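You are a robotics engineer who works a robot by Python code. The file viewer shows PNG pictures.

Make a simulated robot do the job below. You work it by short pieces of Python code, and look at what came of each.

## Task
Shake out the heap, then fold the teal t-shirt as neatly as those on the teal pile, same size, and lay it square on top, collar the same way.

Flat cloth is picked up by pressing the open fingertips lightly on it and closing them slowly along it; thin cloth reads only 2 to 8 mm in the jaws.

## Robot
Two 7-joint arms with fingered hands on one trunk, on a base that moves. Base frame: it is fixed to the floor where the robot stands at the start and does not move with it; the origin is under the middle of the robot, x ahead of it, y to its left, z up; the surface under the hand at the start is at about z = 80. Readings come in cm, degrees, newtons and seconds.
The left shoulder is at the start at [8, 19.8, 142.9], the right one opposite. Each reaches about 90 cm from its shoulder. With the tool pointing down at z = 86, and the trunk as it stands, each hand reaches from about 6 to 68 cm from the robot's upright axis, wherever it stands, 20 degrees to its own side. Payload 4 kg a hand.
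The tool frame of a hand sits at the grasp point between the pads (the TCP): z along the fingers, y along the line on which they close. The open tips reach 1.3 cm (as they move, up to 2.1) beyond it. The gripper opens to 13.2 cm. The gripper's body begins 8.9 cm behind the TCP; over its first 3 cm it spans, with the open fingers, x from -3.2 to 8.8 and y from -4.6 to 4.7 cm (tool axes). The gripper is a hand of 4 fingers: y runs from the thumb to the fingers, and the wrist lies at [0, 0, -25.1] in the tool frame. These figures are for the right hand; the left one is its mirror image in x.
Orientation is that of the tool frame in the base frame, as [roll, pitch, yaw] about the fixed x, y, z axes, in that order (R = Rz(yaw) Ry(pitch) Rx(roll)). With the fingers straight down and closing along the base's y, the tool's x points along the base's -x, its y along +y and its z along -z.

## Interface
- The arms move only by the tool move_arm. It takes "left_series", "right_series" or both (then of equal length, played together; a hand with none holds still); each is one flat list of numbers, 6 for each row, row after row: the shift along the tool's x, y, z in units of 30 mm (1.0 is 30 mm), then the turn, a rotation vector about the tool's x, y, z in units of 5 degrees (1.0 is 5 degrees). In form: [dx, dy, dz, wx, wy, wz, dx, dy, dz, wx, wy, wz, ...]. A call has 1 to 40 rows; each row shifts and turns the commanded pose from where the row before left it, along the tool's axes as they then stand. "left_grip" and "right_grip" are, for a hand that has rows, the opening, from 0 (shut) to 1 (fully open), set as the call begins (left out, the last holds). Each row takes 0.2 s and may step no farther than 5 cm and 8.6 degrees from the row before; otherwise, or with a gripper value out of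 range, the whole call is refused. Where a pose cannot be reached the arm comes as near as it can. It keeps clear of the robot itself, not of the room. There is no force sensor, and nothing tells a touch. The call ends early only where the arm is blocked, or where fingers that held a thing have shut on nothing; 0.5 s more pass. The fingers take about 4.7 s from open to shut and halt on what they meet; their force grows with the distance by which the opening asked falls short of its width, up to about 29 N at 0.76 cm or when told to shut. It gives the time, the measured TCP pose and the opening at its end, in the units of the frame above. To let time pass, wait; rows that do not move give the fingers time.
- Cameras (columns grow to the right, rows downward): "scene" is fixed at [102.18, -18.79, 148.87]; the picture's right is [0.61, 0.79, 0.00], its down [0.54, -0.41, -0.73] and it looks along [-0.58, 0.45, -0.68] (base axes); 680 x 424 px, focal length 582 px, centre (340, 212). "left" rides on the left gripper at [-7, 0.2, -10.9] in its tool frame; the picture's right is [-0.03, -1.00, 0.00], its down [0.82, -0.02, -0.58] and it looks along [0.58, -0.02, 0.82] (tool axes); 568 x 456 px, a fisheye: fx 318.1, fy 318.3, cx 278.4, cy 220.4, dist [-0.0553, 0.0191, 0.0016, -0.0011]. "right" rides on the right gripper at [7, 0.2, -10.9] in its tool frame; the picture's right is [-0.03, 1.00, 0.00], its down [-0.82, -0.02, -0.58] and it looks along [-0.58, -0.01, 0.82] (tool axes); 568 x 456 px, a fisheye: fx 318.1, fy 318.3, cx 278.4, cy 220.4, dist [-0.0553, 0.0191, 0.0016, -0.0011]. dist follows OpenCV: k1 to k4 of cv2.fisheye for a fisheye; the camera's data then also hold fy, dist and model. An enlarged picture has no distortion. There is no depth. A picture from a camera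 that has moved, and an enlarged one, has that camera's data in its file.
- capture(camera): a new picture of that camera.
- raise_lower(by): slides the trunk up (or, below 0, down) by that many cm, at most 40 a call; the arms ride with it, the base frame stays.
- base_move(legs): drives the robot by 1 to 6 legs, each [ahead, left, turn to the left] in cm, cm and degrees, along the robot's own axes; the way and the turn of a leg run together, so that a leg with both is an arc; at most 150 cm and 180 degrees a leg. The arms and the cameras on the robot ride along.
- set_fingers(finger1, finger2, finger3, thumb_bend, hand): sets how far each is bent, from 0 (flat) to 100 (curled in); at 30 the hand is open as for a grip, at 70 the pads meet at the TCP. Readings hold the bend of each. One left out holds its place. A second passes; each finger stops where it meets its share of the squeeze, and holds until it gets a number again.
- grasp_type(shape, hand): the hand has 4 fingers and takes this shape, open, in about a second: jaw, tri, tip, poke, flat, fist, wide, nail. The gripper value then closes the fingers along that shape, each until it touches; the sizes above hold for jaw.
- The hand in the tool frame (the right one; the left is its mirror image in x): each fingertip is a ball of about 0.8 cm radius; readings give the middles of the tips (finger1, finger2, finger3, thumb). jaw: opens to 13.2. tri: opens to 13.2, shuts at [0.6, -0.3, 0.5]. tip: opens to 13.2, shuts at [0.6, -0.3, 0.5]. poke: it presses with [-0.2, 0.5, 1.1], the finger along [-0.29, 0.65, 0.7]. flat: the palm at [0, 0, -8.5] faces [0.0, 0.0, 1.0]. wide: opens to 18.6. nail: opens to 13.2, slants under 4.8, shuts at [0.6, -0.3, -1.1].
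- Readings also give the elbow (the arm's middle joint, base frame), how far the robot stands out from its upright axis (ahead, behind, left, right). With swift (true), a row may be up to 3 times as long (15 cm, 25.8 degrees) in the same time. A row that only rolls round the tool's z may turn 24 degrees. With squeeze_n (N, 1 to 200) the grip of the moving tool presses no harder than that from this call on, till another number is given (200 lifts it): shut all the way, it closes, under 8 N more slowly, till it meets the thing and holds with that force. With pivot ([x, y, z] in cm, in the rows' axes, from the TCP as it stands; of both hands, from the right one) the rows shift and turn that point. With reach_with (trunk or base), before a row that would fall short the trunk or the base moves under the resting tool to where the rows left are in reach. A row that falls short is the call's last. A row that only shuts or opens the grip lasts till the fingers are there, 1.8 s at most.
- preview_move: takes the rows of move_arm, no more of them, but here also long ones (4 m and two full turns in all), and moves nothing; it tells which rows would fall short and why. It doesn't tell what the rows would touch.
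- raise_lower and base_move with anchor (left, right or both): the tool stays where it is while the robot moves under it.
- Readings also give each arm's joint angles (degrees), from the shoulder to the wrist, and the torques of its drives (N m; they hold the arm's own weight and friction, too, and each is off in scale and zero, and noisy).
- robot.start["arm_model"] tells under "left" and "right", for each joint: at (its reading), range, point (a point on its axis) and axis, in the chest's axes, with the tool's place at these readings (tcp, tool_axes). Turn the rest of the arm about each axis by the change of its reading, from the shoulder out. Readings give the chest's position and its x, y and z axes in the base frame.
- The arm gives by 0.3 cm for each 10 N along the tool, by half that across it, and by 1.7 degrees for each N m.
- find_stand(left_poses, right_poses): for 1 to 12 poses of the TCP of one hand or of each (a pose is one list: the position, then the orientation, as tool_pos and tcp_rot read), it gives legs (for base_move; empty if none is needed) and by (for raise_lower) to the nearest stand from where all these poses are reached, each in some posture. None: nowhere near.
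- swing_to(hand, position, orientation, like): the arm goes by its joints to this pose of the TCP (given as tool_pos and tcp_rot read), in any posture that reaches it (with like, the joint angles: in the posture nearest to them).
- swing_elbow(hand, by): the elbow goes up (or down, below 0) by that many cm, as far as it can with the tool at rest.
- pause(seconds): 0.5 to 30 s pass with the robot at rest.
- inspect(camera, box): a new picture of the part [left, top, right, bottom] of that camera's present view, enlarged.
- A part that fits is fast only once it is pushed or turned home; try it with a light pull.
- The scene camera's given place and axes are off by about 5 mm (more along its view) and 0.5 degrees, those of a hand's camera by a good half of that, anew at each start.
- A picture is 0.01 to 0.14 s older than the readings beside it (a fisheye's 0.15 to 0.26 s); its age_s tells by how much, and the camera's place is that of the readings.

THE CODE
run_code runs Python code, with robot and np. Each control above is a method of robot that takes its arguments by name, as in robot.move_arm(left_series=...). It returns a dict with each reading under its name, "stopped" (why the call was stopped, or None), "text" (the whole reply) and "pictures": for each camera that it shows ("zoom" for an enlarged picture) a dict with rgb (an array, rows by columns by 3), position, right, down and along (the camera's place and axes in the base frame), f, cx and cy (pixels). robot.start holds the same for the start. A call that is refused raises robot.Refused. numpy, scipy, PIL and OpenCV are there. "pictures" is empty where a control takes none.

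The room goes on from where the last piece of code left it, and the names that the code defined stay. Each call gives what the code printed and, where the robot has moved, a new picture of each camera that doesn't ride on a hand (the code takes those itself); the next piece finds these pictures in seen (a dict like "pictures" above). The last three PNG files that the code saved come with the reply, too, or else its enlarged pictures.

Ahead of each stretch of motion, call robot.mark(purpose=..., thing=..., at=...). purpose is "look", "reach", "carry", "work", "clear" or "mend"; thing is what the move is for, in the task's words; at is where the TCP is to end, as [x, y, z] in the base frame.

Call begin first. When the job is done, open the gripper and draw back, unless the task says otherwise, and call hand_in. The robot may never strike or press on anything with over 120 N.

Request:
begin()

```text
The code runs in /workdir/runs/start0.
t: 0.0
left_tool_pos: [37.95, 25.88, 99.89]
left_tcp_rot: [179.9, -0.1, 179.9]
left_opening: 13.2
left_shape: jaw
left_bend: [30.0, 30.0, 30.0, 30.0]
left_fingertips: [[-1.78, 7.4, 0.45], [1.76, 7.42, 0.43], [1.8, -7.37, 0.5], [-1.8, -7.45, 0.5]]
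left_joint angles: [11.5, -40.0, 70.0, 81.4, 57.7, -145.0, 136.2]
left_joint torques: [0.66, 6.58, 8.77, 8.11, 0.01, -0.07, 0.01]
left_elbow: [8.7, 19.9, 117.3]
right_tool_pos: [38.57, -5.03, 99.9]
right_tcp_rot: [-180.0, 0.0, 180.0]
right_opening: 13.2
right_shape: jaw
right_bend: [30.0, 30.0, 30.0, 30.0]
right_fingertips: [[1.78, 7.38, 0.54], [-1.84, 7.43, 0.43], [-1.81, -7.37, 0.51], [1.83, -7.48, 0.5]]
right_joint angles: [-25.8, -35.5, 75.3, 69.1, 126.2, 139.7, 62.0]
right_joint torques: [-0.11, 6.17, 10.23, 6.3, -0.06, -0.02, -0.02]
right_elbow: [11.4, -18.1, 118.6]
trunk travel left (down, up): [-83.9, 0.1]
robot x, y, heading: [-0.21, -0.2, 0.0]
stands out: [47.0, 28.0, 34.0, 32.0]
chest position: [0.16, 0.05, 142.9]
chest axes: [[1.0, 0.0, -0.0011], [0.0, 1.0, -0.0004], [0.0011, 0.0004, 1.0]]
at 0 s; pictures: scene
```

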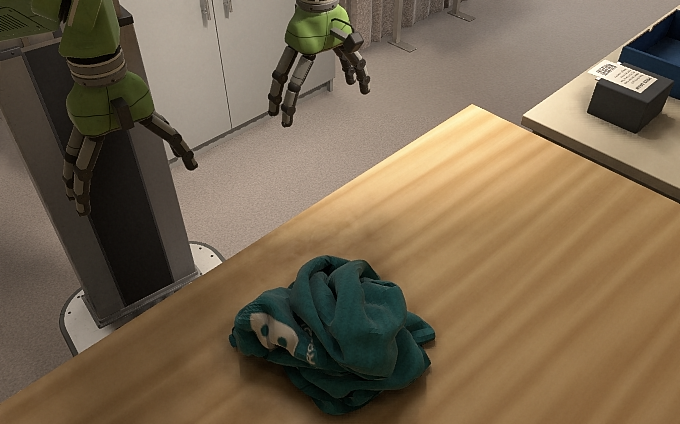

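```python
import numpy as np, cv2
from PIL import Image
print(robot.start.keys())
print(robot.start['arm_model'])
def save(p,name):
    Image.fromarray(p['rgb'].astype('uint8')).save(name)
for c in ['left','right']:
    r=robot.capture(camera=c)
    p=r['pictures'][c]
    print({k:v for k,v in p.items() if k!='rgb'})
    save(p,c+'.png')
p=robot.start['pictures']['scene']
print({k:v for k,v in p.items() if k!='rgb'})
```

```text
dict_keys(['stopped', 'text', 't', 'left_tool_pos', 'left_tcp_rot', 'left_opening', 'left_shape', 'left_bend', 'left_fingertips', 'left_joint angles', 'left_joint torques', 'left_elbow', 'right_tool_pos', 'right_tcp_rot', 'right_opening', 'right_shape', 'right_bend', 'right_fingertips', 'right_joint angles', 'right_joint torques', 'right_elbow', 'trunk travel left (down, up)', 'robot x, y, heading', 'stands out', 'chest position', 'chest axes', 'pictures', 'arm_model'])
{'left': {'at': [11.47, -40.03, 70.03, 81.39, 57.72, -145.03, 136.24], 'range': [[-107.0, 107.0], [-66.0, 124.0], [-26.0, 95.0], [2.0, 147.0], [-164.0, 164.0], [-164.0, 164.0], [-172.0, 172.0]], 'point': [[7.83, 19.7, 10.03], [7.84, 19.7, 0.03], [-2.73, 17.56, -12.84], [8.57, 19.85, -25.57], [18.77, 21.92, -25.35], [37.69, 25.76, -17.76], [37.7, 25.78, -24.76]], 'axis': [[-0.0011, -0.0004, 1.0], [0.1989, -0.98, -0.0001], [0.1989, -0.98, -0.0001], [0.1989, -0.98, -0.0001], [-0.9121, -0.1851, -0.3658], [-0.6266, -0.5992, 0.4984], [-0.0013, -0.0017, 1.0]], 'slides': [False, False, False, False, False, False, False], 'tcp': [37.72, 25.81, -42.9], 'tool_axes': [[-1.0, 0.001, -0.0013], [0.001, 1.0, 0.0017], [0.0013, 0.0017, -1.0]]}, 'right': {'at': [-25.76, -35.55, 75.32, 69.05, 126.23, 139.73, 62.02], 'range': [[-107.0, 107.0], [-66.0, 124.0], [-26.0, 95.0], [2.0, 147.0], [-164.0, 164.0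], [-164.0, 164.0], [-172.0, 172.0]], 'point': [[7.83, -19.81, 10.02], [7.84, -19.8, 0.02], [-0.94, -24.04, -13.66], [11.24, -18.17, -24.25], [20.62, -13.64, -24.49], [38.29, -5.11, -17.77], [38.31, -5.11, -24.77]], 'axis': [[0.0011, 0.0004, -1.0], [0.4346, -0.9006, 0.0002], [0.4346, -0.9006, 0.0002], [0.4346, -0.9006, 0.0002], [0.8521, 0.4112, 0.3238], [0.4075, 0.7648, -0.499], [0.002, 0.0005, -1.0]], 'slides': [False, False, False, False, False, False, False], 'tcp': [38.35, -5.1, -42.91], 'tool_axes': [[-1.0, 0.0003, -0.002], [0.0003, 1.0, 0.0005], [0.002, 0.0005, -1.0]]}}
{'position': array([ 44.85,  25.99, 110.74]), 'right': array([ 2.340e-02, -9.997e-01, -4.000e-04]), 'down': array([-0.8159, -0.0193,  0.578 ]), 'along': array([-0.5779, -0.0132, -0.816 ]), 'f': 318.1, 'cx': 278.4, 'cy': 220.4, 'fy': 318.3, 'dist': array([-0.0553,  0.0191,  0.0016, -0.0011]), 'model': 'fisheye', 'age_s': 0.215}
{'position': array([ 31.62,  -4.81, 110.65]), 'right': array([ 2.650e-02,  9.997e-01, -5.000e-04]), 'down': array([ 0.8161, -0.0214,  0.5775]), 'along': array([ 0.5773, -0.0157, -0.8163]), 'f': 318.1, 'cx': 278.4, 'cy': 220.4, 'fy': 318.3, 'dist': array([-0.0553,  0.0191,  0.0016, -0.0011]), 'model': 'fisheye', 'age_s': 0.201}
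{'position': array([102.18, -18.79, 148.87]), 'right': array([0.6084, 0.7936, 0.    ]), 'down': array([ 0.5392, -0.4134, -0.7337]), 'along': array([-0.5823,  0.4464, -0.6794]), 'f': 582.5, 'cx': 340.0, 'cy': 212.0, 'age_s': 0.043}
at 0 s; pictures: left.png, right.png
```

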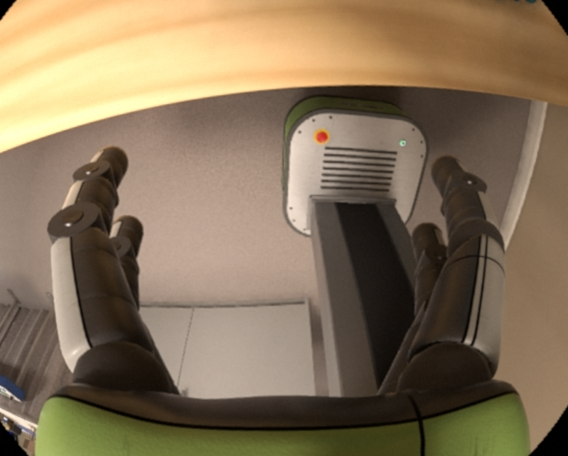

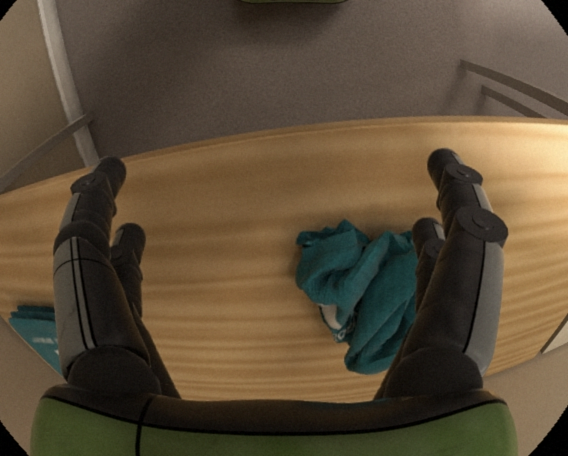

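```python
from scipy.spatial.transform import Rotation as Rot
def proj(p,P):
    P=np.asarray(P,float); d=P-p['position']
    x=d@p['right']; y=d@p['down']; z=d@p['along']
    if p.get('model')=='fisheye':
        r=np.hypot(x,y); th=np.arctan2(r,z); k=p['dist']
        td=th*(1+k[0]*th**2+k[1]*th**4+k[2]*th**6+k[3]*th**8)
        s=td/np.maximum(r,1e-9)
        u=p['cx']+p['f']*x*s; v=p['cy']+p['fy']*y*s
        bad=th>1.45
    else:
        u=p['cx']+p['f']*x/z; v=p['cy']+p.get('fy',p['f'])*y/z
        bad=z<=0
    u=np.where(bad,-1e4,u); v=np.where(bad,-1e4,v)
    return np.stack([u,v],-1)
def ray(p,u,v):
    a=(u-p['cx'])/p['f']; b=(v-p['cy'])/p.get('fy',p['f'])
    if p.get('model')=='fisheye':
        td=np.hypot(a,b); th=td; k=p['dist']
        for i in range(30):
            th=th-(th*(1+k[0]*th**2+k[1]*th**4+k[2]*th**6+k[3]*th**8)-td)/(1+3*k[0]*th**2+5*k[1]*th**4+7*k[2]*th**6+9*k[3]*th**8)
        s=np.sin(th)/max(td,1e-9)
        d=a*s*p['right']+b*s*p['down']+np.cos(th)*p['along']
    else:
        d=a*p['right']+b*p['down']+p['along']
    return d/np.linalg.norm(d)
def bp(p,u,v,z=80):
    d=ray(p,u,v); t=(z-p['position'][2])/d[2]
    return p['position']+t*d
def tri(obs):
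    A=np.zeros((3,3)); b=np.zeros(3)
    for p,u,v in obs:
        d=ray(p,u,v); M=np.eye(3)-np.outer(d,d); A+=M; b+=M@p['position']
    X=np.linalg.solve(A,b)
    return X,[np.round(np.linalg.norm(np.cross(X-p['position'],ray(p,u,v))),2) for p,u,v in obs]
def ortho(p,xr=(25,125),yr=(-90,80),z=80,s=6,grid=10,name=None,gain=1.0):
    # top view: up = +x, left = +y
    xs=np.arange(xr[1],xr[0],-1/s); ys=np.arange(yr[1],yr[0],-1/s)
    X,Y=np.meshgrid(xs,ys,indexing='ij')
    uv=proj(p,np.stack([X,Y,np.full_like(X,z)],-1)).astype(np.float32)
    im=cv2.remap(p['rgb'].astype(np.uint8),uv[...,0],uv[...,1],cv2.INTER_CUBIC)
    im=np.clip(im.astype(float)*gain,0,255).astype(np.uint8).copy()
    if grid:
        ov=im.copy()
        for x in range(int(np.ceil(xr[0]/grid))*grid,int(xr[1])+1,grid):
            r=int(round((xr[1]-x)*s)); cv2.line(ov,(0,r),(im.shape[1],r),(255,255,255),1); cv2.putText(im,str(x),(2,r-2),0,0.4,(255,255,0),1);cv2.putText(ov,str(x),(2,r-2),0,0.4,(255,255,0),1)
        for y in range(int(np.ceil(yr[0]/grid))*grid,int(yr[1])+1,grid):
            c=int(round((yr[1]-y)*s)); cv2.line(ov,(c,0),(c,im.shape[0]),(255,255,255),1); cv2.putText(im,str(y),(c+2,12),0,0.4,(255,255,0),1);cv2.putText(ov,str(y),(c+2,12),0,0.4,(255,255,0),1)
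        im=cv2.addWeighted(im,0.7,ov,0.3,0)
    if name: Image.fromarray(im).save(name)
    return im
S0=robot.start['pictures']['scene']
R0=robot.capture(camera='right')['pictures']['right']
ortho(S0,name='o1.png'); ortho(R0,name='o2.png',xr=(25,135),yr=(-110,100),s=5)
z=robot.inspect(camera='right',box=[0,270,110,400])['pictures']['zoom']; save(z,'z.png')
print({k:v for k,v in z.items() if k!='rgb'}, z['rgb'].shape)
```

```text
{'position': array([ 31.62,  -4.81, 110.65]), 'right': array([ 2.650e-02,  9.997e-01, -5.000e-04]), 'down': array([ 0.8161, -0.0214,  0.5775]), 'along': array([ 0.5773, -0.0157, -0.8163]), 'f': 579.7, 'cx': 916.9, 'cy': -63.3, 'age_s': 0.201} (568, 568, 3)
at 0 s; pictures: o1.png, o2.png, z.png
```

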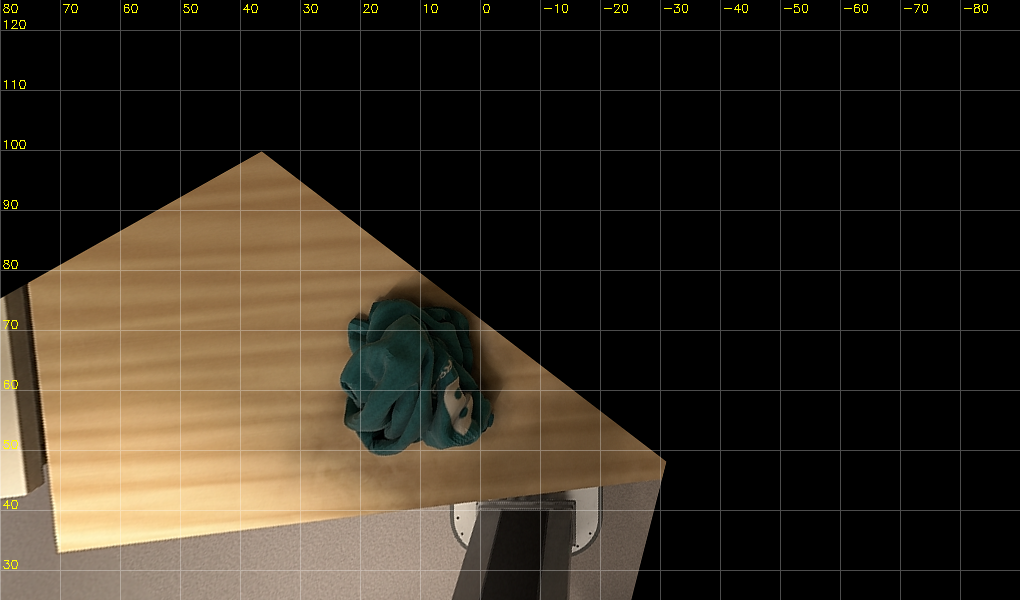

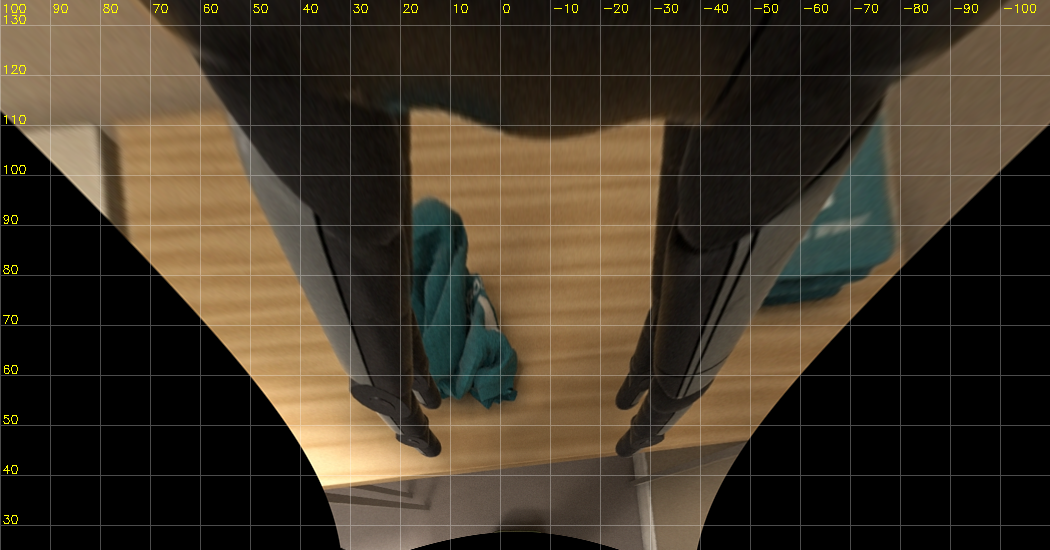

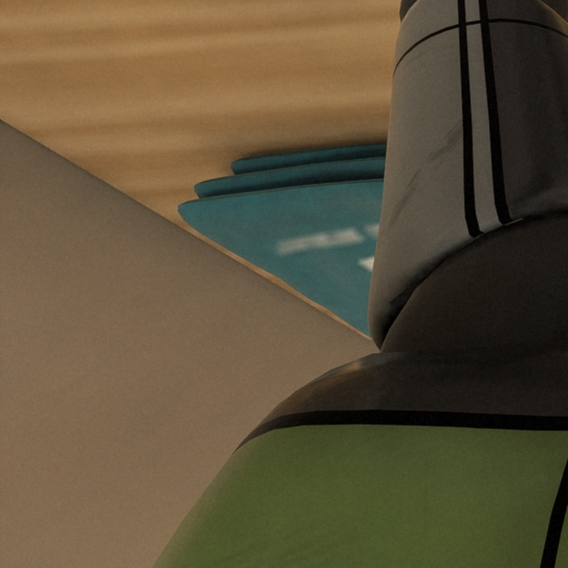

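```python
def zoom(cam,box,name,gamma=0.7):
    z=robot.inspect(camera=cam,box=box)['pictures']['zoom']
    im=(255*(z['rgb']/255.)**gamma).astype(np.uint8)
    Image.fromarray(im).save(name); return z
Z1=zoom('scene',[215,240,450,424],'z1.png',0.6)
Z2=zoom('right',[280,205,440,385],'z2.png',0.6)
print(Z1['rgb'].shape)
```

```text
(424, 680, 3)
at 0 s; pictures: z1.png, z2.png
```

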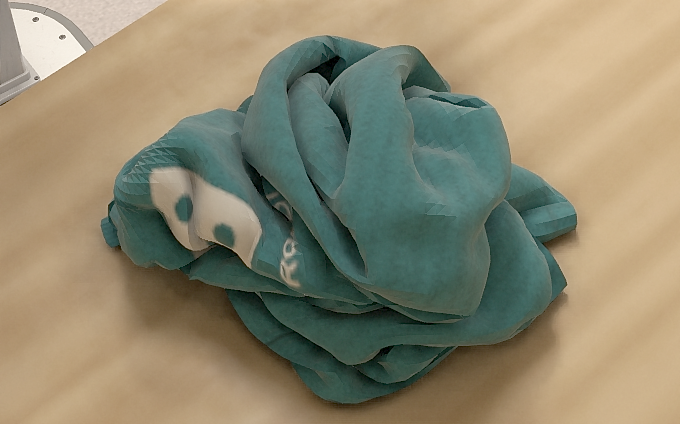

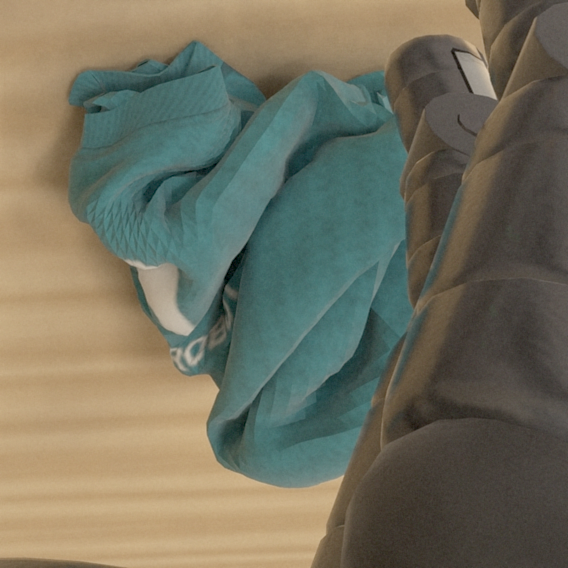

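```python
Z3=zoom('right',[290,212,380,302],'z1.png',0.6)
Z4=zoom('scene',[220,280,340,380],'z2.png',0.55)
```

```text
at 0 s; pictures: z1.png, z2.png
```

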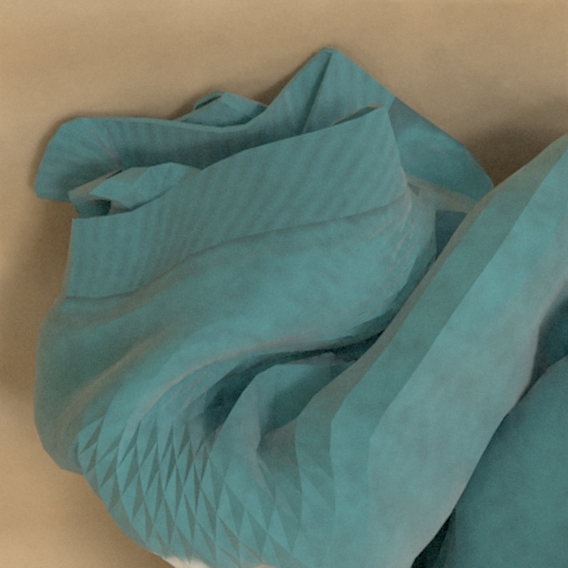

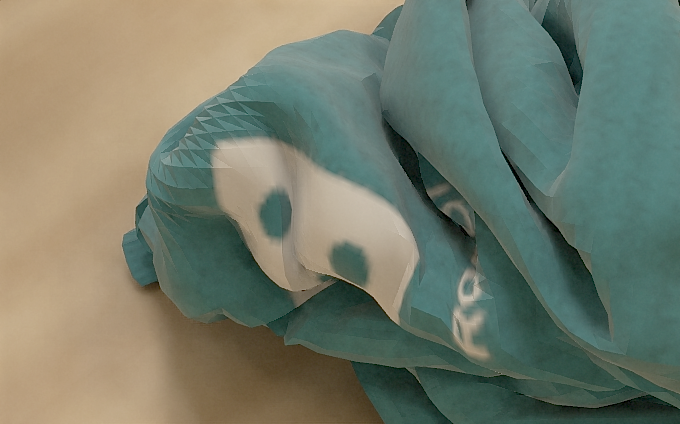

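```python
L0=robot.capture(camera='left')['pictures']['left']
# table edge
def edge_pts(p,cols,v0,v1,sign=1):
    out=[]
    im=p['rgb'].astype(float); m=(im[...,0]-im[...,2])/(im[...,0]+im[...,2]+1)
    m=cv2.GaussianBlur(m,(0,0),0.8)
    for u in cols:
        a,b=int(v0(u)),int(v1(u))
        g=np.gradient(m[a:b,u])*sign; i=np.argmax(g)
        if 0<i<len(g)-1: i=i+0.5*(g[i-1]-g[i+1])/(g[i-1]-2*g[i]+g[i+1])
        out.append((u,a+i))
    return out
eS=edge_pts(S0,range(240,460,20),lambda u:104+(471-u)*0.63-12,lambda u:104+(471-u)*0.63+12)+edge_pts(S0,range(5,65,15),lambda u:104+(471-u)*0.63-12,lambda u:104+(471-u)*0.63+12)
eR=edge_pts(R0,range(140,560,30),lambda u:100,lambda u:170)
eL=edge_pts(L0,range(20,520,40),lambda u:70,lambda u:160,-1)
for z in [78,79,80,81,82]:
    s=[]
    for p,e in [(S0,eS),(R0,eR),(L0,eL)]:
        P=np.array([bp(p,u,v,z) for u,v in e]); c=np.polyfit(P[:,1],P[:,0],1); s.append((round(np.degrees(np.arctan(-c[0])),2),round(c[1],2)))
    print(z,s)
print('corner',bp(S0,471.5,104))
# logo/collar
print(tri([(Z3,36,195),(Z4,125,250)]))
for uv in [(75,220),(65,295),(230,160),(230,245),(385,108),(405,200),(330,50),(60,125),(210,95)]:
    print(uv,[np.round(bp(Z3,*uv,z),1) for z in (81,84)])
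# column
for a,b in [((310,197),(200,274)),((406,200),(98,327))]:
    print(tri([(L0,*a),(S0,*b)]))
```

```text
78 [(np.float64(7.22), np.float64(39.79)), (np.float64(6.83), np.float64(41.87)), (np.float64(6.23), np.float64(40.66))]
79 [(np.float64(7.22), np.float64(40.63)), (np.float64(6.83), np.float64(41.54)), (np.float64(6.23), np.float64(40.88))]
80 [(np.float64(7.22), np.float64(41.48)), (np.float64(6.83), np.float64(41.21)), (np.float64(6.23), np.float64(41.09))]
81 [(np.float64(7.22), np.float64(42.33)), (np.float64(6.83), np.float64(40.87)), (np.float64(6.23), np.float64(41.31))]
82 [(np.float64(7.22), np.float64(43.17)), (np.float64(6.83), np.float64(40.54)), (np.float64(6.23), np.float64(41.52))]
corner [33.11245979 70.21212925 80.        ]
(array([55.73098564, -2.86236067, 81.71525597]), [np.float64(0.5), np.float64(0.5)])
(75, 220) [array([56.9, -2.5, 81. ]), array([54.3, -2.7, 84. ])]
(65, 295) [array([59. , -2.7, 81. ]), array([56.2, -2.9, 84. ])]
(230, 160) [array([55.4,  0.6, 81. ]), array([53. ,  0.1, 84. ])]
(230, 245) [array([57.7,  0.8, 81. ]), array([55. ,  0.2, 84. ])]
(385, 108) [array([54.1,  3.6, 81. ]), array([51.9,  2.8, 84. ])]
(405, 200) [array([56.5,  4.3, 81. ]), array([54. ,  3.4, 84. ])]
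(330, 50) [array([52.7,  2.4, 81. ]), array([50.6,  1.7, 84. ])]
(60, 125) [array([54.4, -2.9, 81. ]), array([52.1, -3.1, 84. ])]
(210, 95) [array([53.7,  0.1, 81. ]), array([51.5, -0.4, 84. ])]
(array([-5.11444438, 15.12409755, 27.63357682]), [np.float64(0.1), np.float64(0.1)])
(array([ -1.46408163, -14.00985369,  32.36887643]), [np.float64(0.53), np.float64(0.53)])
at 0 s; pictures: none, as the robot has not moved
```

```python
from scipy.spatial.transform import Slerp
from scipy.optimize import least_squares
TH=6.9; O=np.array([41.3,0,0]); RT=Rot.from_euler('z',TH,degrees=True)
def W(u,v=None,z=None):
    p=np.array(u,float) if v is None else np.array([u,v,z],float)
    return O+RT.apply(p)
def T(P): return RT.inv().apply(np.asarray(P,float)-O)
def orthoT(p,ur=(-5,85),vr=(-85,75),z=80,s=6,grid=10,name=None,gamma=0.7,marks=None):
    us=np.arange(ur[1],ur[0],-1/s); vs=np.arange(vr[1],vr[0],-1/s)
    U,V=np.meshgrid(us,vs,indexing='ij')
    P=O+np.stack([U,V,np.full_like(U,z)],-1)@RT.as_matrix().T
    uv=proj(p,P).astype(np.float32)
    im=cv2.remap(p['rgb'].astype(np.uint8),uv[...,0],uv[...,1],cv2.INTER_CUBIC)
    im=(255*(im/255.)**gamma).astype(np.uint8)
    if grid: im=addgrid(im,ur,vr,s,grid)
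    if marks is not None:
        for m in marks: cv2.circle(im,(int((vr[1]-m[1])*s),int((ur[1]-m[0])*s)),3,(255,0,0),-1)
    if name: Image.fromarray(im).save(name)
    return im
def addgrid(im,ur,vr,s,grid):
    im=im.copy(); ov=im.copy()
    for x in range(int(np.ceil(ur[0]/grid))*grid,int(ur[1])+1,grid):
        r=int(round((ur[1]-x)*s)); cv2.line(ov,(0,r),(im.shape[1],r),(255,255,255),1)
        for i in (im,ov): cv2.putText(i,str(x),(2,r-2),0,0.4,(255,255,0),1)
    for y in range(int(np.ceil(vr[0]/grid))*grid,int(vr[1])+1,grid):
        c=int(round((vr[1]-y)*s)); cv2.line(ov,(c,0),(c,im.shape[0]),(255,255,255),1)
        for i in (im,ov): cv2.putText(i,str(y),(c+2,12),0,0.4,(255,255,0),1)
    return cv2.addWeighted(im,0.72,ov,0.28,0)
def bpT(p,u,v,z=80): return np.round(T(bp(p,u,v,z)),1)
ST=dict(robot.start)
def upd(r):
    for k,v in r.items():
        if k not in('pictures',): ST[k]=v
    if r.get('stopped'): print('STOPPED:',r['stopped'])
    return r
def pose(h):  # in table frame
    return T(ST[h+'_tool_pos']), RT.inv()*Rot.from_euler('xyz',ST[h+'_tcp_rot'],degrees=True)
def ori(yaw,tilt=0,az=0):
    # tool down with tool x at azimuth yaw (table frame); then fingers tilted by 'tilt' toward azimuth az
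    a=np.radians(az)
    return Rot.from_rotvec(np.radians(tilt)*np.array([np.sin(a),-np.cos(a),0]))*Rot.from_euler('xyz',[180,0,yaw],degrees=True)
def show():
    for h in('left','right'):
        p,R=pose(h); print(h,np.round(p,1),'x',np.round(R.apply([1,0,0]),2),'z',np.round(R.apply([0,0,1]),2),'open',ST[h+'_opening'],'q',ST[h+'_joint angles'],'elb',np.round(T(ST[h+'_elbow']),0))
    b=ST['robot x, y, heading']; print('base',np.round(T([b[0],b[1],0])[:2],1),round(b[2]-TH,1),'chest z',ST['chest position'][2],'t',ST['t'])
AM=robot.start['arm_model']
def fk(h,q):
    m=AM[h]; R=np.eye(3); t=np.zeros(3); pts=[]
    for i in range(7):
        a=np.array(m['axis'][i]); a=a/np.linalg.norm(a); c=np.array(m['point'][i])
        pts.append(R@c+t)
        Ri=Rot.from_rotvec(a*np.radians(q[i]-m['at'][i])).as_matrix()
        t=R@(c-Ri@c)+t; R=R@Ri
    return R@np.array(m['tcp'])+t, R@np.array(m['tool_axes']).T, pts
def ik(h,p,R,q0=None,base=None,cz=None):
    # p,R in the table frame; base=(u,v,heading)
    if base is None:
        b=ST['robot x, y, heading']; bt=T([b[0],b[1],0]); base=(bt[0],bt[1],b[2]-TH)
    if cz is None: cz=ST['chest position'][2]
    Rb=Rot.from_euler('z',base[2],degrees=True)
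    pc=Rb.inv().apply(np.array(p,float)-[base[0],base[1],cz]); Rc=(Rb.inv()*R).as_matrix()
    rg=np.array(AM[h]['range']); q0=np.array(ST[h+'_joint angles'] if q0 is None else q0,float)
    q0=np.clip(q0,rg[:,0]+2.1,rg[:,1]-2.1)
    def f(q):
        a,b,_=fk(h,q); return np.r_[a-pc,Rot.from_matrix(b@Rc.T).as_rotvec()*30,(q-q0)*0.002]
    s=least_squares(f,q0,bounds=(rg[:,0]+2,rg[:,1]-2))
    return np.round(s.x),round(float(np.linalg.norm(s.fun[:6])),2)
def path(h,wps,n,start=None,smooth=True):
    """wps: list of (pos,R); n: rows per segment (list). returns list of poses"""
    p0,R0_=start if start is not None else pose(h)
    out=[(np.array(p0,float),R0_)]
    for (p,R),k in zip(wps,n):
        pa,Ra=out[-1]; p=pa if p is None else np.array(p,float); R=Ra if R is None else R
        dv=(Ra.inv()*R).as_rotvec()
        for i in range(1,k+1):
            s=i/k; out.append((pa+(p-pa)*s,Ra*Rot.from_rotvec(dv*s)))
    return out
def smooth(ps,it=2):
    ps=list(ps)
    for _ in range(it):
        new=[ps[0]]
        for i in range(1,len(ps)-1):
            R=ps[i][1]; d=((R.inv()*ps[i-1][1]).as_rotvec()+(R.inv()*ps[i+1][1]).as_rotvec())*0.25
            new.append((0.25*ps[i-1][0]+0.5*ps[i][0]+0.25*ps[i+1][0],R*Rot.from_rotvec(d)))
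        ps=new+[ps[-1]]
    return ps
def rows(ps):
    o=[]
    for (pa,Ra),(pb,Rb) in zip(ps[:-1],ps[1:]):
        o+=list(Ra.inv().apply(pb-pa)/3)+list(np.degrees((Ra.inv()*Rb).as_rotvec())/5)
    return [round(float(x),5) for x in o]
def stepmax(ps):
    r=np.array(rows(ps)).reshape(-1,6); return len(r),round(np.linalg.norm(r[:,:3],axis=1).max()*3,2),round(np.linalg.norm(r[:,3:],axis=1).max()*5,2)
def go(L=None,R=None,lg=None,rg=None,prev=False,**kw):
    a={}
    if L is not None: a['left_series']=rows(L)
    if R is not None: a['right_series']=rows(R)
    if prev:
        print([stepmax(x) for x in (L,R) if x is not None]); r=robot.preview_move(**a); print(r['text']); return r
    if lg is not None: a['left_grip']=lg
    if rg is not None: a['right_grip']=rg
    r=upd(robot.move_arm(**a,**kw)); return r
def mark(purpose,thing,p): robot.mark(purpose=purpose,thing=thing,at=[round(float(x),1) for x in W(p)])
def cap(c): return robot.capture(camera=c)['pictures'][c]
show()
for h in('left','right'):
    print(fk(h,ST[h+'_joint angles'])[0])
B=(-24,10,0)
for yaw in (90,270):
    q,e=ik('right',[14,-1,81],ori(yaw),base=B); print(yaw,q,e)
for z in (130,140,150,160):
  for tilt in (0,30,60,90):
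    print(z,tilt,[ (ik('right',[30,5,z],ori(yaw,tilt),base=B)) for yaw in (90,270)])
```

```text
left [-0.2 26.1 99.9] x [-0.99  0.12  0.  ] z [-0.  0. -1.] open 13.2 q [11.5, -40.0, 70.0, 81.4, 57.7, -145.0, 136.2] elb [-30.  24. 117.]
right [-3.3 -4.7 99.9] x [-0.99  0.12  0.  ] z [-0. -0. -1.] open 13.2 q [-25.8, -35.5, 75.3, 69.1, 126.2, 139.7, 62.0] elb [-32. -14. 119.]
base [-41.2   4.8] -6.9 chest z 142.9 t 0.0
[ 37.73262068  25.8273413  -42.90044011]
[ 38.39439537  -5.07635417 -42.86933636]
90 [-16. -25.  43.  66. 149. 101. 165.] 0.0
270 [-16. -30.  55.  56. 151.  97. -13.] 0.0
130 0 [(array([-18.,  26.,  93.,   4., 108., 162., 125.]), 4.07), (array([-18.,  26.,  93.,   4., 108., 162., -55.]), 4.07)]
130 30 [(array([-24.,  -1.,  87.,  60.,  94., 162., 122.]), 0.0), (array([-24.,  -4.,  93.,  55., 102., 154., -50.]), 0.0)]
130 60 [(array([-31., -15.,  61., 104., 115., 115., 157.]), 0.0), (array([-31., -39.,  92.,  83., 123.,  98.,  -9.]), 0.0)]
130 90 [(array([-32.,   5.,  -1., 145., 125.,  81., 170.]), 3.78), (array([-35., -48.,  72.,  96., 112.,  52.,  31.]), 0.0)]
140 0 [(array([-18.,  34.,  93.,   4., 108., 162., 125.]), 9.35), (array([-18.,  34.,  93.,   4., 108., 162., -55.]), 9.35)]
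140 30 [(array([-24.,  17.,  93.,  38.,  93., 162., 121.]), 3.12), (array([-24.,  17.,  93.,  38.,  93., 162., -59.]), 3.12)]
140 60 [(array([-31.,  -2.,  74.,  92., 102., 134., 139.]), 0.0), (array([-31., -17.,  93.,  79., 111., 122., -29.]), 0.0)]
140 90 [(array([-35.,  -5.,  35., 126., 118.,  84., 170.]), 0.01), (array([-35., -42.,  82.,  97., 118.,  66.,  10.]), 0.0)]
150 0 [(array([-18., 122.,  -7.,   4., 108., 162., 125.]), 8.65), (array([-18., 122.,  -7.,   4., 108., 162., -55.]), 8.65)]
150 30 [(array([-24.,  50.,  93.,   4.,  94., 162., 122.]), 3.38), (array([-24.,  50.,  93.,   4.,  94., 162., -58.]), 3.38)]
150 60 [(array([-31.,  15.,  85.,  72.,  91., 147., 125.]), 0.0), (array([-31.,  10.,  93.,  65.,  97., 140., -47.]), 0.0)]
150 90 [(array([-35.,  -3.,  64., 107., 115.,  95., 159.]), 0.0), (array([-35., -28.,  93.,  88., 119.,  81.,  -7.]), 0.0)]
160 0 [(array([-18., 122.,   3.,   4., 108., 162., 125.]), 11.0), (array([-18., 122.,   3.,   4., 108., 162., -55.]), 11.0)]
160 30 [(array([-24.,  66.,  84.,   4.,  92., 162., 120.]), 5.49), (array([-24.,  66.,  84.,   4.,  92., 162., -60.]), 5.49)]
160 60 [(array([-31.,  39.,  86.,  50.,  83., 156., 116.]), 0.0), (array([-31.,  36.,  93.,  42.,  90., 149., -56.]), 0.0)]
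160 90 [(array([-35.,  14.,  74.,  90., 111., 107., 147.]), 0.0), (array([-35.,   0.,  93.,  76., 115.,  98., -24.]), 0.0)]
at 0 s; pictures: none, as the robot has not moved
```

```python
def base_to(u,v,hd=0,**kw):
    b=ST['robot x, y, heading']; bt=T([b[0],b[1],0]); h0=b[2]-TH; dh=hd-h0
    d=Rot.from_euler('z',-(h0+dh/2),degrees=True).apply([u-bt[0],v-bt[1],0])
    k=1 if abs(dh)<0.1 else np.radians(dh/2)/np.sin(np.radians(dh/2))
    return upd(robot.base_move(legs=[[float(d[0]*k),float(d[1]*k),float(dh)]],**kw))
print(ik('right',[13,-1,81],ori(108),base=(-24,22,0)))
mark('reach','collar of the teal t-shirt',[13,-1,93])
r=base_to(-24,22,0); show()
Rp=smooth(path('right',[([13,-1,100],ori(125)),([13,-1,94],ori(108))],[8,3]))
go(R=Rp,prev=True)
```

```text
(array([  6., -31.,  47.,  67., 149., 100., 125.]), 0.0)
left [14.6 48.7 99.7] x [-1.   -0.    0.01] z [-0.01 -0.   -1.  ] open 13.2 q [11.3, -40.7, 70.4, 81.8, 57.9, -145.2, 136.6] elb [-15.  42. 117.]
right [15.3 17.8 99.9] x [-1. -0.  0.] z [-0.   -0.01 -1.  ] open 13.2 q [-25.7, -36.4, 75.7, 69.6, 126.1, 140.0, 61.8] elb [-12.   4. 119.]
base [-23.4  22.4] 0.2 chest z 142.9 t 2.3
[(11, np.float64(2.37), np.float64(6.89))]
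every row is in reach
right fingertips at the last pose, as now bent (base frame): [[60.0, 4.9, 93.6], [61.5, 1.6, 93.6], [48.1, -4.6, 93.5], [46.5, -1.3, 93.5]]
at 2 s; pictures: scene
```

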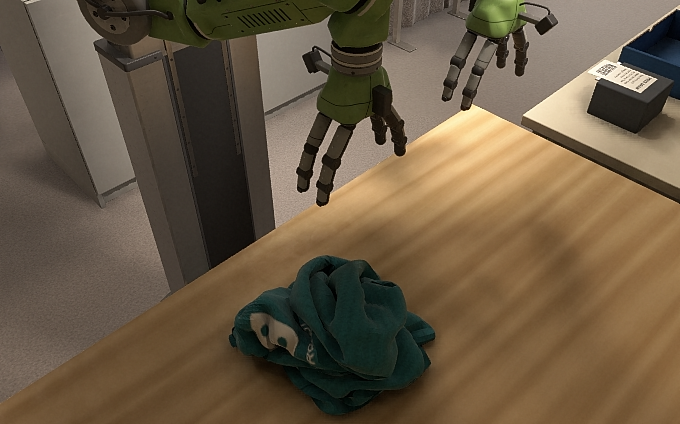

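```python
R1=cap('right')
Rp=smooth(path('right',[([13,2,100],ori(120)),([13,-1,96],ori(108))],[8,3]))
r=go(R=Rp,rg=0.55); show(); print(ST['right_fingertips'],ST['right_bend'])
R2=cap('right'); save(R1,'a.png'); save(R2,'b.png')
uv=proj(R2,W(14,-1,83)); print(uv)
Z5=zoom('right',[uv[0]-110,uv[1]-110,uv[0]+110,uv[1]+110],'c.png',0.6)
```

```text
left [14.4 48.3 99.9] x [-1. -0.  0.] z [-0.  0. -1.] open 13.2 q [11.5, -41.1, 72.1, 80.0, 57.4, -144.6, 135.9] elb [-15.  42. 118.]
right [12.8 -1.4 96. ] x [-0.31  0.95  0.01] z [ 0.    0.01 -1.  ] open 7.22 q [8.5, -37.3, 55.4, 91.3, 125.9, 140.7, 99.2] elb [-17.   3. 115.]
base [-23.4  22.4] 0.2 chest z 142.66 t 5.3
[[1.81, 4.41, 0.54], [-1.78, 4.41, 0.43], [-1.81, -4.41, 0.5], [1.8, -4.47, 0.54]] [48.0, 48.0, 48.0, 48.0]
[294.47239689 116.49996173]
at 5 s; pictures: scene, a.png, b.png, c.png
```

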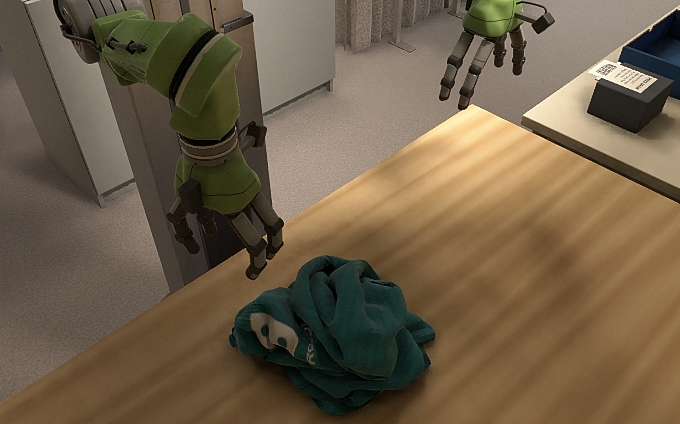

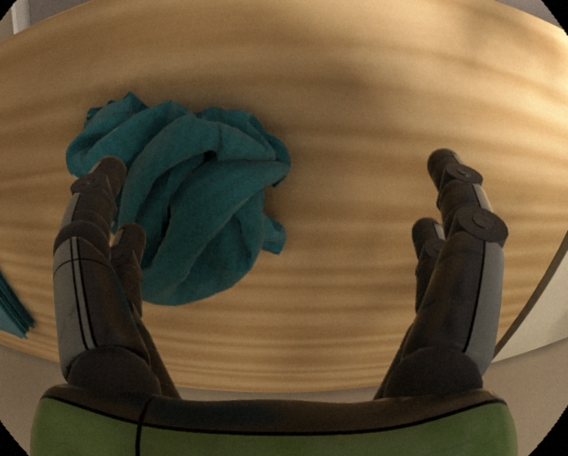

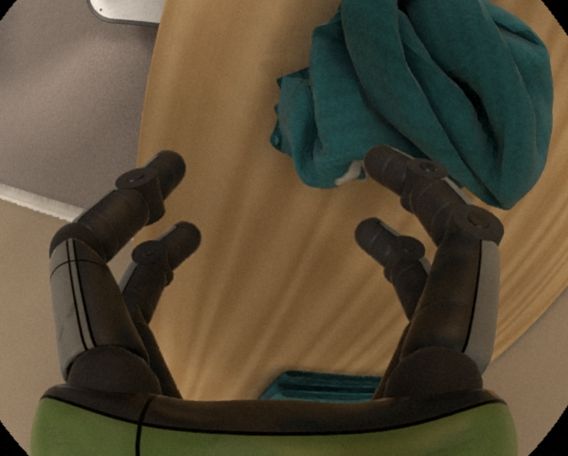

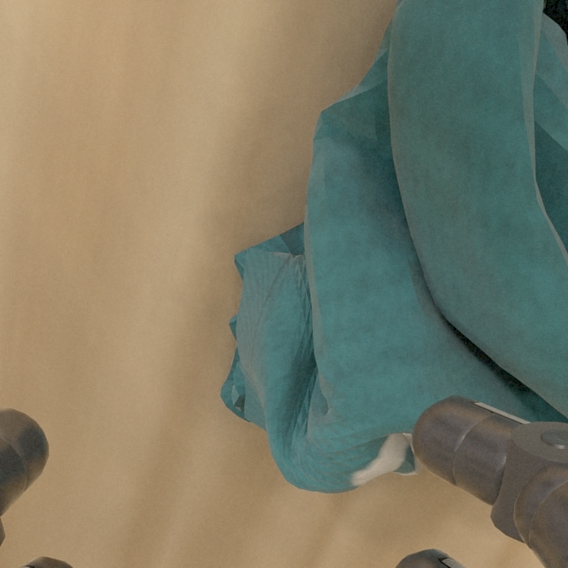

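```python
def triT(obs):
    X,e=tri(obs); return np.round(T(X),1),[float(x) for x in e]
Z6=zoom('right',[255,60,365,195],'c.png',0.6)
for a,b in [((388,108),(241,262)),((330,50),(236,255)),((72,220),(245,418)),((60,122),(222,390)),((212,93),(230,322)),((65,295),(268,430)),((408,200),(296,258))]:
    print(a,b,triT([(Z3,*a),(Z5,*b)]))
print(triT([(Z4,213,142),(Z5,352,482)]))
print(triT([(Z4,283,146),(Z5,395,435)]))
orthoT(R2,ur=(0,45),vr=(-20,25),s=14,grid=5,z=83,name='o.png');
```

```text
(388, 108) (241, 262) (array([12. ,  1.5, 82.6]), [0.28, 0.28])
(330, 50) (236, 255) (array([12. ,  1.1, 80.4]), [0.01, 0.01])
(72, 220) (245, 418) (array([14. , -4.4, 82.3]), [0.01, 0.01])
(60, 122) (222, 390) (array([13. , -4.3, 80.3]), [0.1, 0.1])
(212, 93) (230, 322) (array([12.5, -1.3, 80.7]), [0.02, 0.02])
(65, 295) (268, 430) (array([15.1, -4.5, 83.2]), [0.21, 0.21])
(408, 200) (296, 258) (array([13.9,  2.1, 83. ]), [0.04, 0.04])
(array([17.3, -2.5, 89.1]), [0.39, 0.39])
(array([18.3, -0.9, 88.2]), [0.48, 0.48])
at 5 s; pictures: c.png, o.png
```

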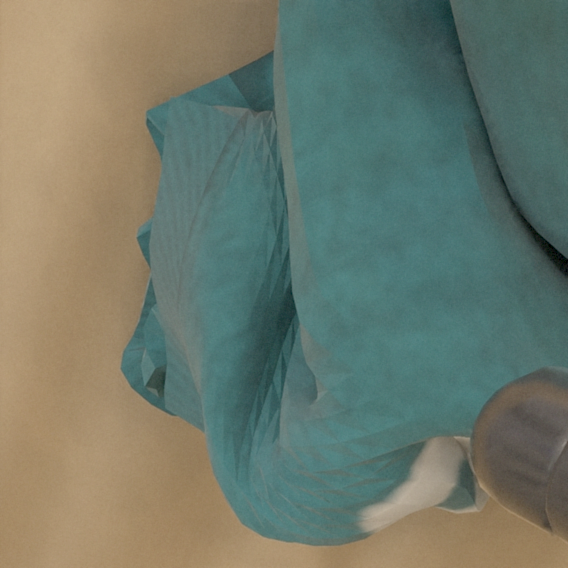

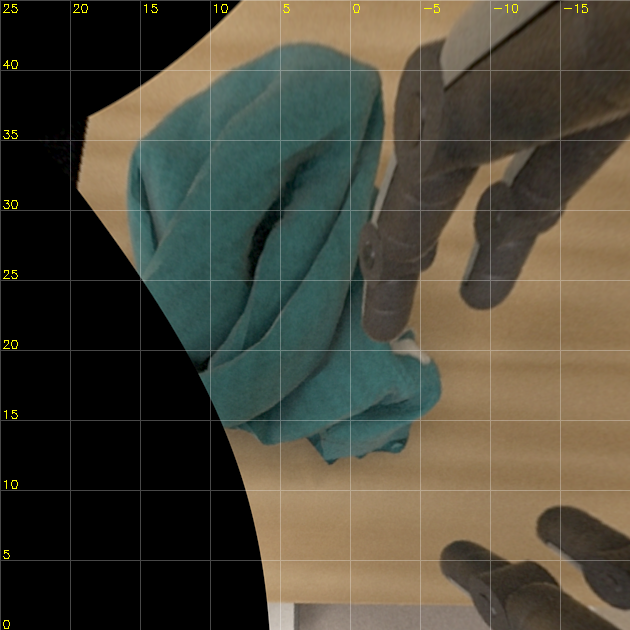

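```python
mark('reach','collar of the teal t-shirt',[12.7,-1.9,81.8])
Rg=ori(108,8,18)
Rp=smooth(path('right',[([12.0,-2.1,88],Rg),([12.7,-1.9,83],Rg),([12.7,-1.9,81.9],Rg)],[3,3,2]),1)
r=go(R=Rp,rg=0.45); show(); print(ST['right_fingertips'],ST['right_bend'],ST['right_joint torques'])
R3=cap('right'); save(R3,'a.png')
```

```text
left [14.3 48.4 99.9] x [-1. -0.  0.] z [-0. -0. -1.] open 13.2 q [11.5, -41.0, 72.1, 80.1, 57.3, -144.5, 135.8] elb [-15.  42. 118.]
right [12.7 -1.9 82.2] x [-0.31  0.95  0.  ] z [ 0.14  0.04 -0.99] open 5.96 q [13.1, -29.1, 27.4, 90.8, 154.2, 98.5, 118.6] elb [-20.   4. 111.]
base [-23.4  22.4] 0.2 chest z 142.66 t 7.4
[[1.81, 3.84, 0.52], [-1.78, 3.76, 0.5], [-1.81, -3.82, 0.52], [1.81, -3.77, 0.5]] [52.0, 52.0, 52.0, 52.0] [0.42, 0.99, 3.92, 4.36, -0.18, -0.03, -0.03]
at 7 s; pictures: scene, a.png
```

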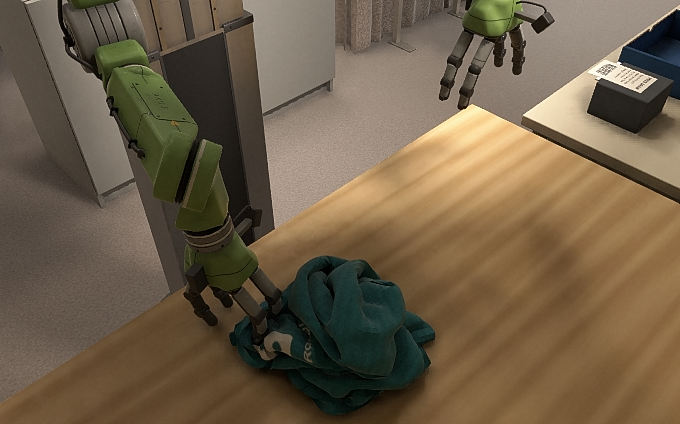

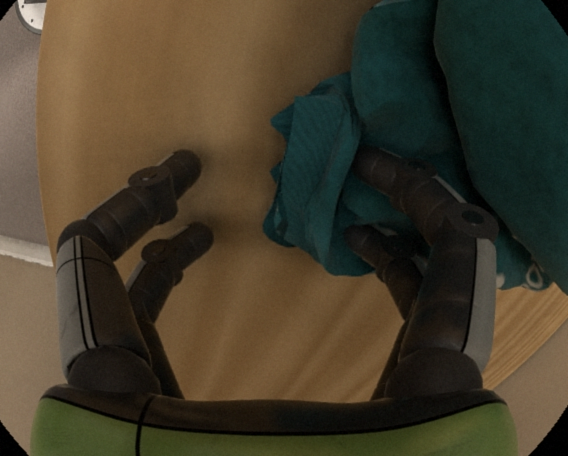

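```python
p,R=pose('right')
Rp=path('right',[(p+[1.0,0.3,-0.5],Rg),(None,None)],[9,4])
r=go(R=Rp,rg=0.0); show(); print(ST['right_fingertips'],ST['right_bend'],ST['right_joint torques'])
R3=cap('right'); save(R3,'a.png')
```

```text
left [14.4 48.4 99.9] x [-1. -0.  0.] z [-0. -0. -1.] open 13.2 q [11.5, -41.1, 72.1, 80.0, 57.4, -144.6, 135.9] elb [-15.  42. 118.]
right [13.9 -1.5 81.9] x [-0.31  0.95 -0.  ] z [ 0.14  0.04 -0.99] open 0.13 q [11.6, -27.0, 27.0, 89.0, 154.1, 98.1, 120.1] elb [-19.   3. 111.]
base [-23.4  22.4] 0.2 chest z 142.65 t 10.5
[[1.72, 1.68, 0.15], [-1.86, 1.84, 0.36], [-1.76, -0.11, 0.39], [1.8, 0.25, 0.35]] [66.0, 63.0, 73.0, 70.0] [0.73, -0.58, 2.63, 2.69, -0.57, 0.4, -0.07]
at 11 s; pictures: scene, a.png
```

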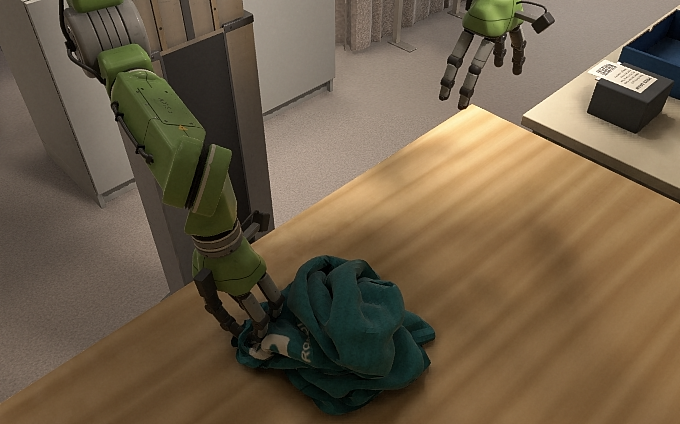

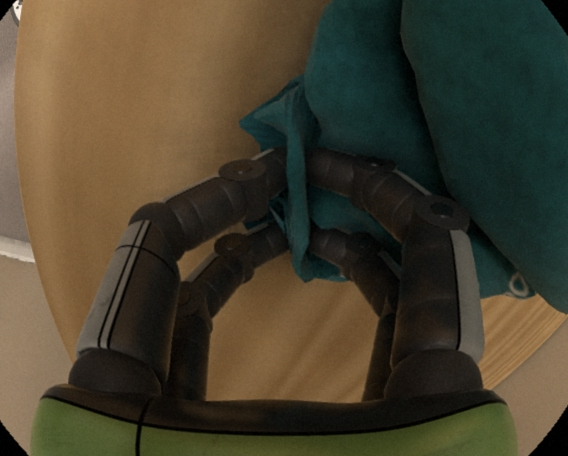

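```python
mark('work','shake out the heap: lift it by the collar',[35,20,155])
Rp=smooth(path('right',[([14,-1.5,86],Rg),([18,2,100],ori(140))],[3,7]),1)
r=go(R=Rp); show(); print(ST['right_fingertips'],ST['right_bend'],ST['right_joint torques'])
R3=cap('right'); save(R3,'a.png')
```

```text
left [14.4 48.3 99.9] x [-1. -0.  0.] z [-0.  0. -1.] open 13.2 q [11.5, -39.0, 68.1, 82.3, 57.8, -145.2, 136.3] elb [-15.  42. 117.]
right [17.9  2.  99.5] x [-0.77  0.64  0.01] z [-0.01 -0.01 -1.  ] open 0.07 q [1.0, -28.8, 61.3, 80.0, 118.8, 148.8, 68.1] elb [-12.   3. 116.]
base [-23.4  22.4] 0.2 chest z 143.29 t 13.5
[[1.72, 1.68, 0.15], [-1.75, 1.76, 0.4], [-1.76, -0.16, 0.5], [1.82, 0.25, 0.27]] [66.0, 64.0, 73.0, 70.0] [-0.01, 6.93, 9.72, 6.41, 0.02, -0.08, -0.06]
at 14 s; pictures: scene, a.png
```

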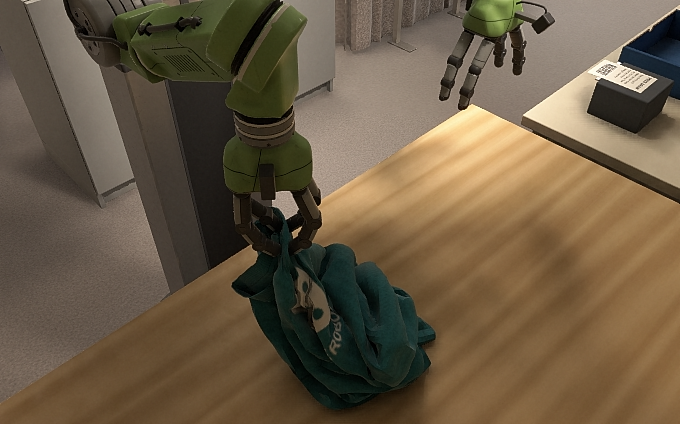

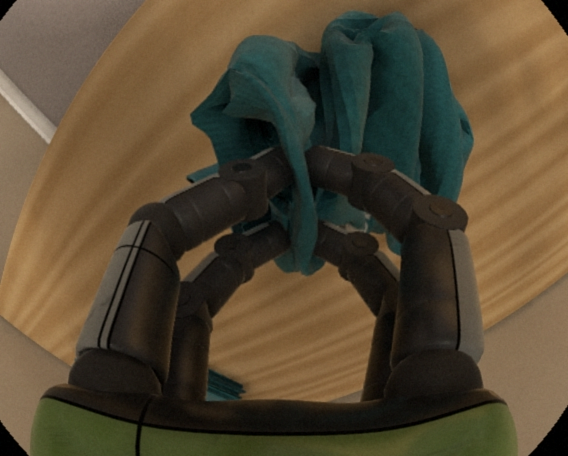

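```python
def iktrack(h,ps,base=None,cz=None,q=None,every=3):
    q=ST[h+'_joint angles'] if q is None else q
    for i,(p,R) in enumerate(ps):
        q,e=ik(h,p,R,q,base,cz)
        if i%every==0 or e>0.2 or i==len(ps)-1: print(i,np.round(p),q,e)
    return q
Rp=smooth(path('right',[([24,8,113],ori(205,25)),([31,14,133],ori(262,55)),([35,18,156],ori(270,80))],[9,9,8]))
Lp=smooth(path('left',[([14,56,118],ori(160,35,-30)),([16,56,146],ori(130,85,-50))],[12,14]))
iktrack('right',Rp); iktrack('left',Lp)
go(L=Lp,R=Rp,prev=True)
for yaw in (90,270):
    for q0 in ([10,-30,70,80,58,-145,40],[10,-30,70,80,58,-145,-140],[10,-30,70,80,120,140,40],[10,-30,70,80,-120,140,40],[10,-30,70,80,-60,-140,40]):
        print(yaw,ik('left',[35,42,150],ori(yaw,80),q0),ik('left',[10,42,82],ori(yaw,0),q0))
```

```text
0 [18.  2. 99.] [  1. -28.  61.  80. 119. 149.  68.] 0.0
3 [ 20.   4. 104.] [ -5. -32.  67.  83. 118. 145.  54.] 0.0
6 [ 22.   6. 108.] [ -9. -35.  71.  88. 120. 139.  40.] 0.0
9 [ 24.   8. 113.] [-11. -35.  75.  90. 124. 134.  25.] 0.0
12 [ 26.  10. 120.] [-18. -35.  82.  89. 119. 130.  11.] 0.0
15 [ 29.  12. 126.] [-22. -32.  86.  87. 118. 123.  -3.] 0.0
18 [ 31.  14. 133.] [-24. -28.  90.  85. 121. 116. -16.] 0.0
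21 [ 32.  16. 142.] [-27. -18.  93.  79. 118. 113. -21.] 0.0
24 [ 34.  17. 150.] [-30.  -4.  93.  72. 117. 108. -23.] 0.0
26 [ 35.  18. 156.] [-31.   5.  92.  66. 117. 103. -24.] 0.0
0 [ 14.  48. 100.] [  11.  -38.   68.   82.   58. -145.  136.] 0.0
3 [ 14.  50. 104.] [  20.  -43.   71.   91.   65. -146.  127.] 0.0
6 [ 14.  52. 109.] [  30.  -46.   76.   95.   76. -149.  119.] 0.0
9 [ 14.  54. 113.] [  40.  -49.   83.   93.   90. -152.  112.] 0.0
12 [ 14.  56. 118.] [  50.  -51.   93.   86.  106. -156.  108.] 0.0
14 [ 14.  56. 122.] [  55.  -47.   93.   85.  122. -162.  113.] 0.55
15 [ 14.  56. 124.] [  57.  -45.   93.   84.  128. -162.  114.] 1.03
16 [ 15.  56. 126.] [  59.  -43.   93.   83.  133. -162.  115.] 1.36
17 [ 15.  56. 128.] [  60.  -40.   93.   81.  139. -162.  116.] 1.52
18 [ 15.  56. 130.] [  61.  -37.   93.   79.  144. -162.  118.] 1.5
19 [ 15.  56. 132.] [  63.  -33.   93.   77.  149. -162.  119.] 1.29
20 [ 15.  56. 134.] [  64.  -29.   93.   74.  154. -162.  121.] 0.88
21 [ 15.  56. 136.] [  65.  -26.   93.   71.  159. -162.  122.] 0.3
24 [ 16.  56. 142.] [  65.  -16.   92.   64.  161. -150.  113.] 0.0
26 [ 16.  56. 146.] [  65.  -11.   91.   60.  161. -142.  106.] 0.0
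[(26, np.float64(2.01), np.float64(4.02)), (26, np.float64(2.96), np.float64(7.7))]
left hand would fall short: row 9, 10, 11, 12, 13, 14, 15, 16 (row 9: the arm would meet the robot's body; short by 1.6 cm and 3.0 degrees; another posture of the arm reaches the last pose; with reach_with the robot looks for a place from which the rows are in reach)
left fingertips at the last pose, as now bent (base frame): [[55.9, 62.6, 147.8], [55.7, 62.8, 144.2], [45.6, 52.0, 144.2], [45.8, 51.8, 147.8]]
right fingertips at the last pose, as now bent (base frame): [[73.8, 20.2, 154.4], [73.7, 23.8, 154.2], [74.0, 23.8, 156.1], [74.2, 20.1, 155.8]]
90 (array([  -1.,   -1.,   73.,   97.,   35., -109.,   35.]), 0.0) (array([  -1.,  -37.,   44.,   77.,   32., -102.,   32.]), 0.0)
90 (array([ -59.,   -7.,   93.,    4.,  -30., -162., -170.]), 47.39) (array([-105.,  -35.,  -12.,  140.,   55., -162., -170.]), 28.22)
90 (array([ -1.,   8.,  62., 105., 141., 116., 141.]), 0.0) (array([ -1., -34.,  38.,  82., 147., 104., 148.]), 0.0)
90 (array([  20.,  -32.,   93.,   85., -162.,   73.,  140.]), 9.84) (array([  16.,  -52.,   93.,    4., -162.,   43.,  130.]), 12.83)
90 (array([  -1.,  -12.,   88.,   88.,   31., -100.,   31.]), 0.0) (array([ -1., -41.,  53.,  70.,  30., -98.,  30.]), 0.0)
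270 (array([  -1.,   17.,   50.,  112.,   42., -123., -138.]), 0.0) (array([  -1.,  -31.,   33.,   86.,   33., -106., -146.]), 0.0)
270 (array([  -1.,   -1.,   73.,   97.,   35., -109., -145.]), 0.0) (array([  -1.,  -37.,   44.,   77.,   32., -102., -148.]), 0.0)
270 (array([ -1.,  -9.,  84.,  90., 148., 103., -32.]), 0.0) (array([ -1., -40.,  50.,  72., 149., 100., -30.]), 0.0)
270 (array([  20.,  -32.,   93.,   85., -162.,   73.,  -40.]), 9.83) (array([  16.,  -52.,   93.,    4., -162.,   43.,  -50.]), 12.83)
270 (array([  20.,  -32.,   93.,   85., -162.,   73.,  -40.]), 9.83) (array([ 17., -59.,  93.,  27.,  30., -68., 170.]), 7.33)
at 14 s; pictures: scene
```

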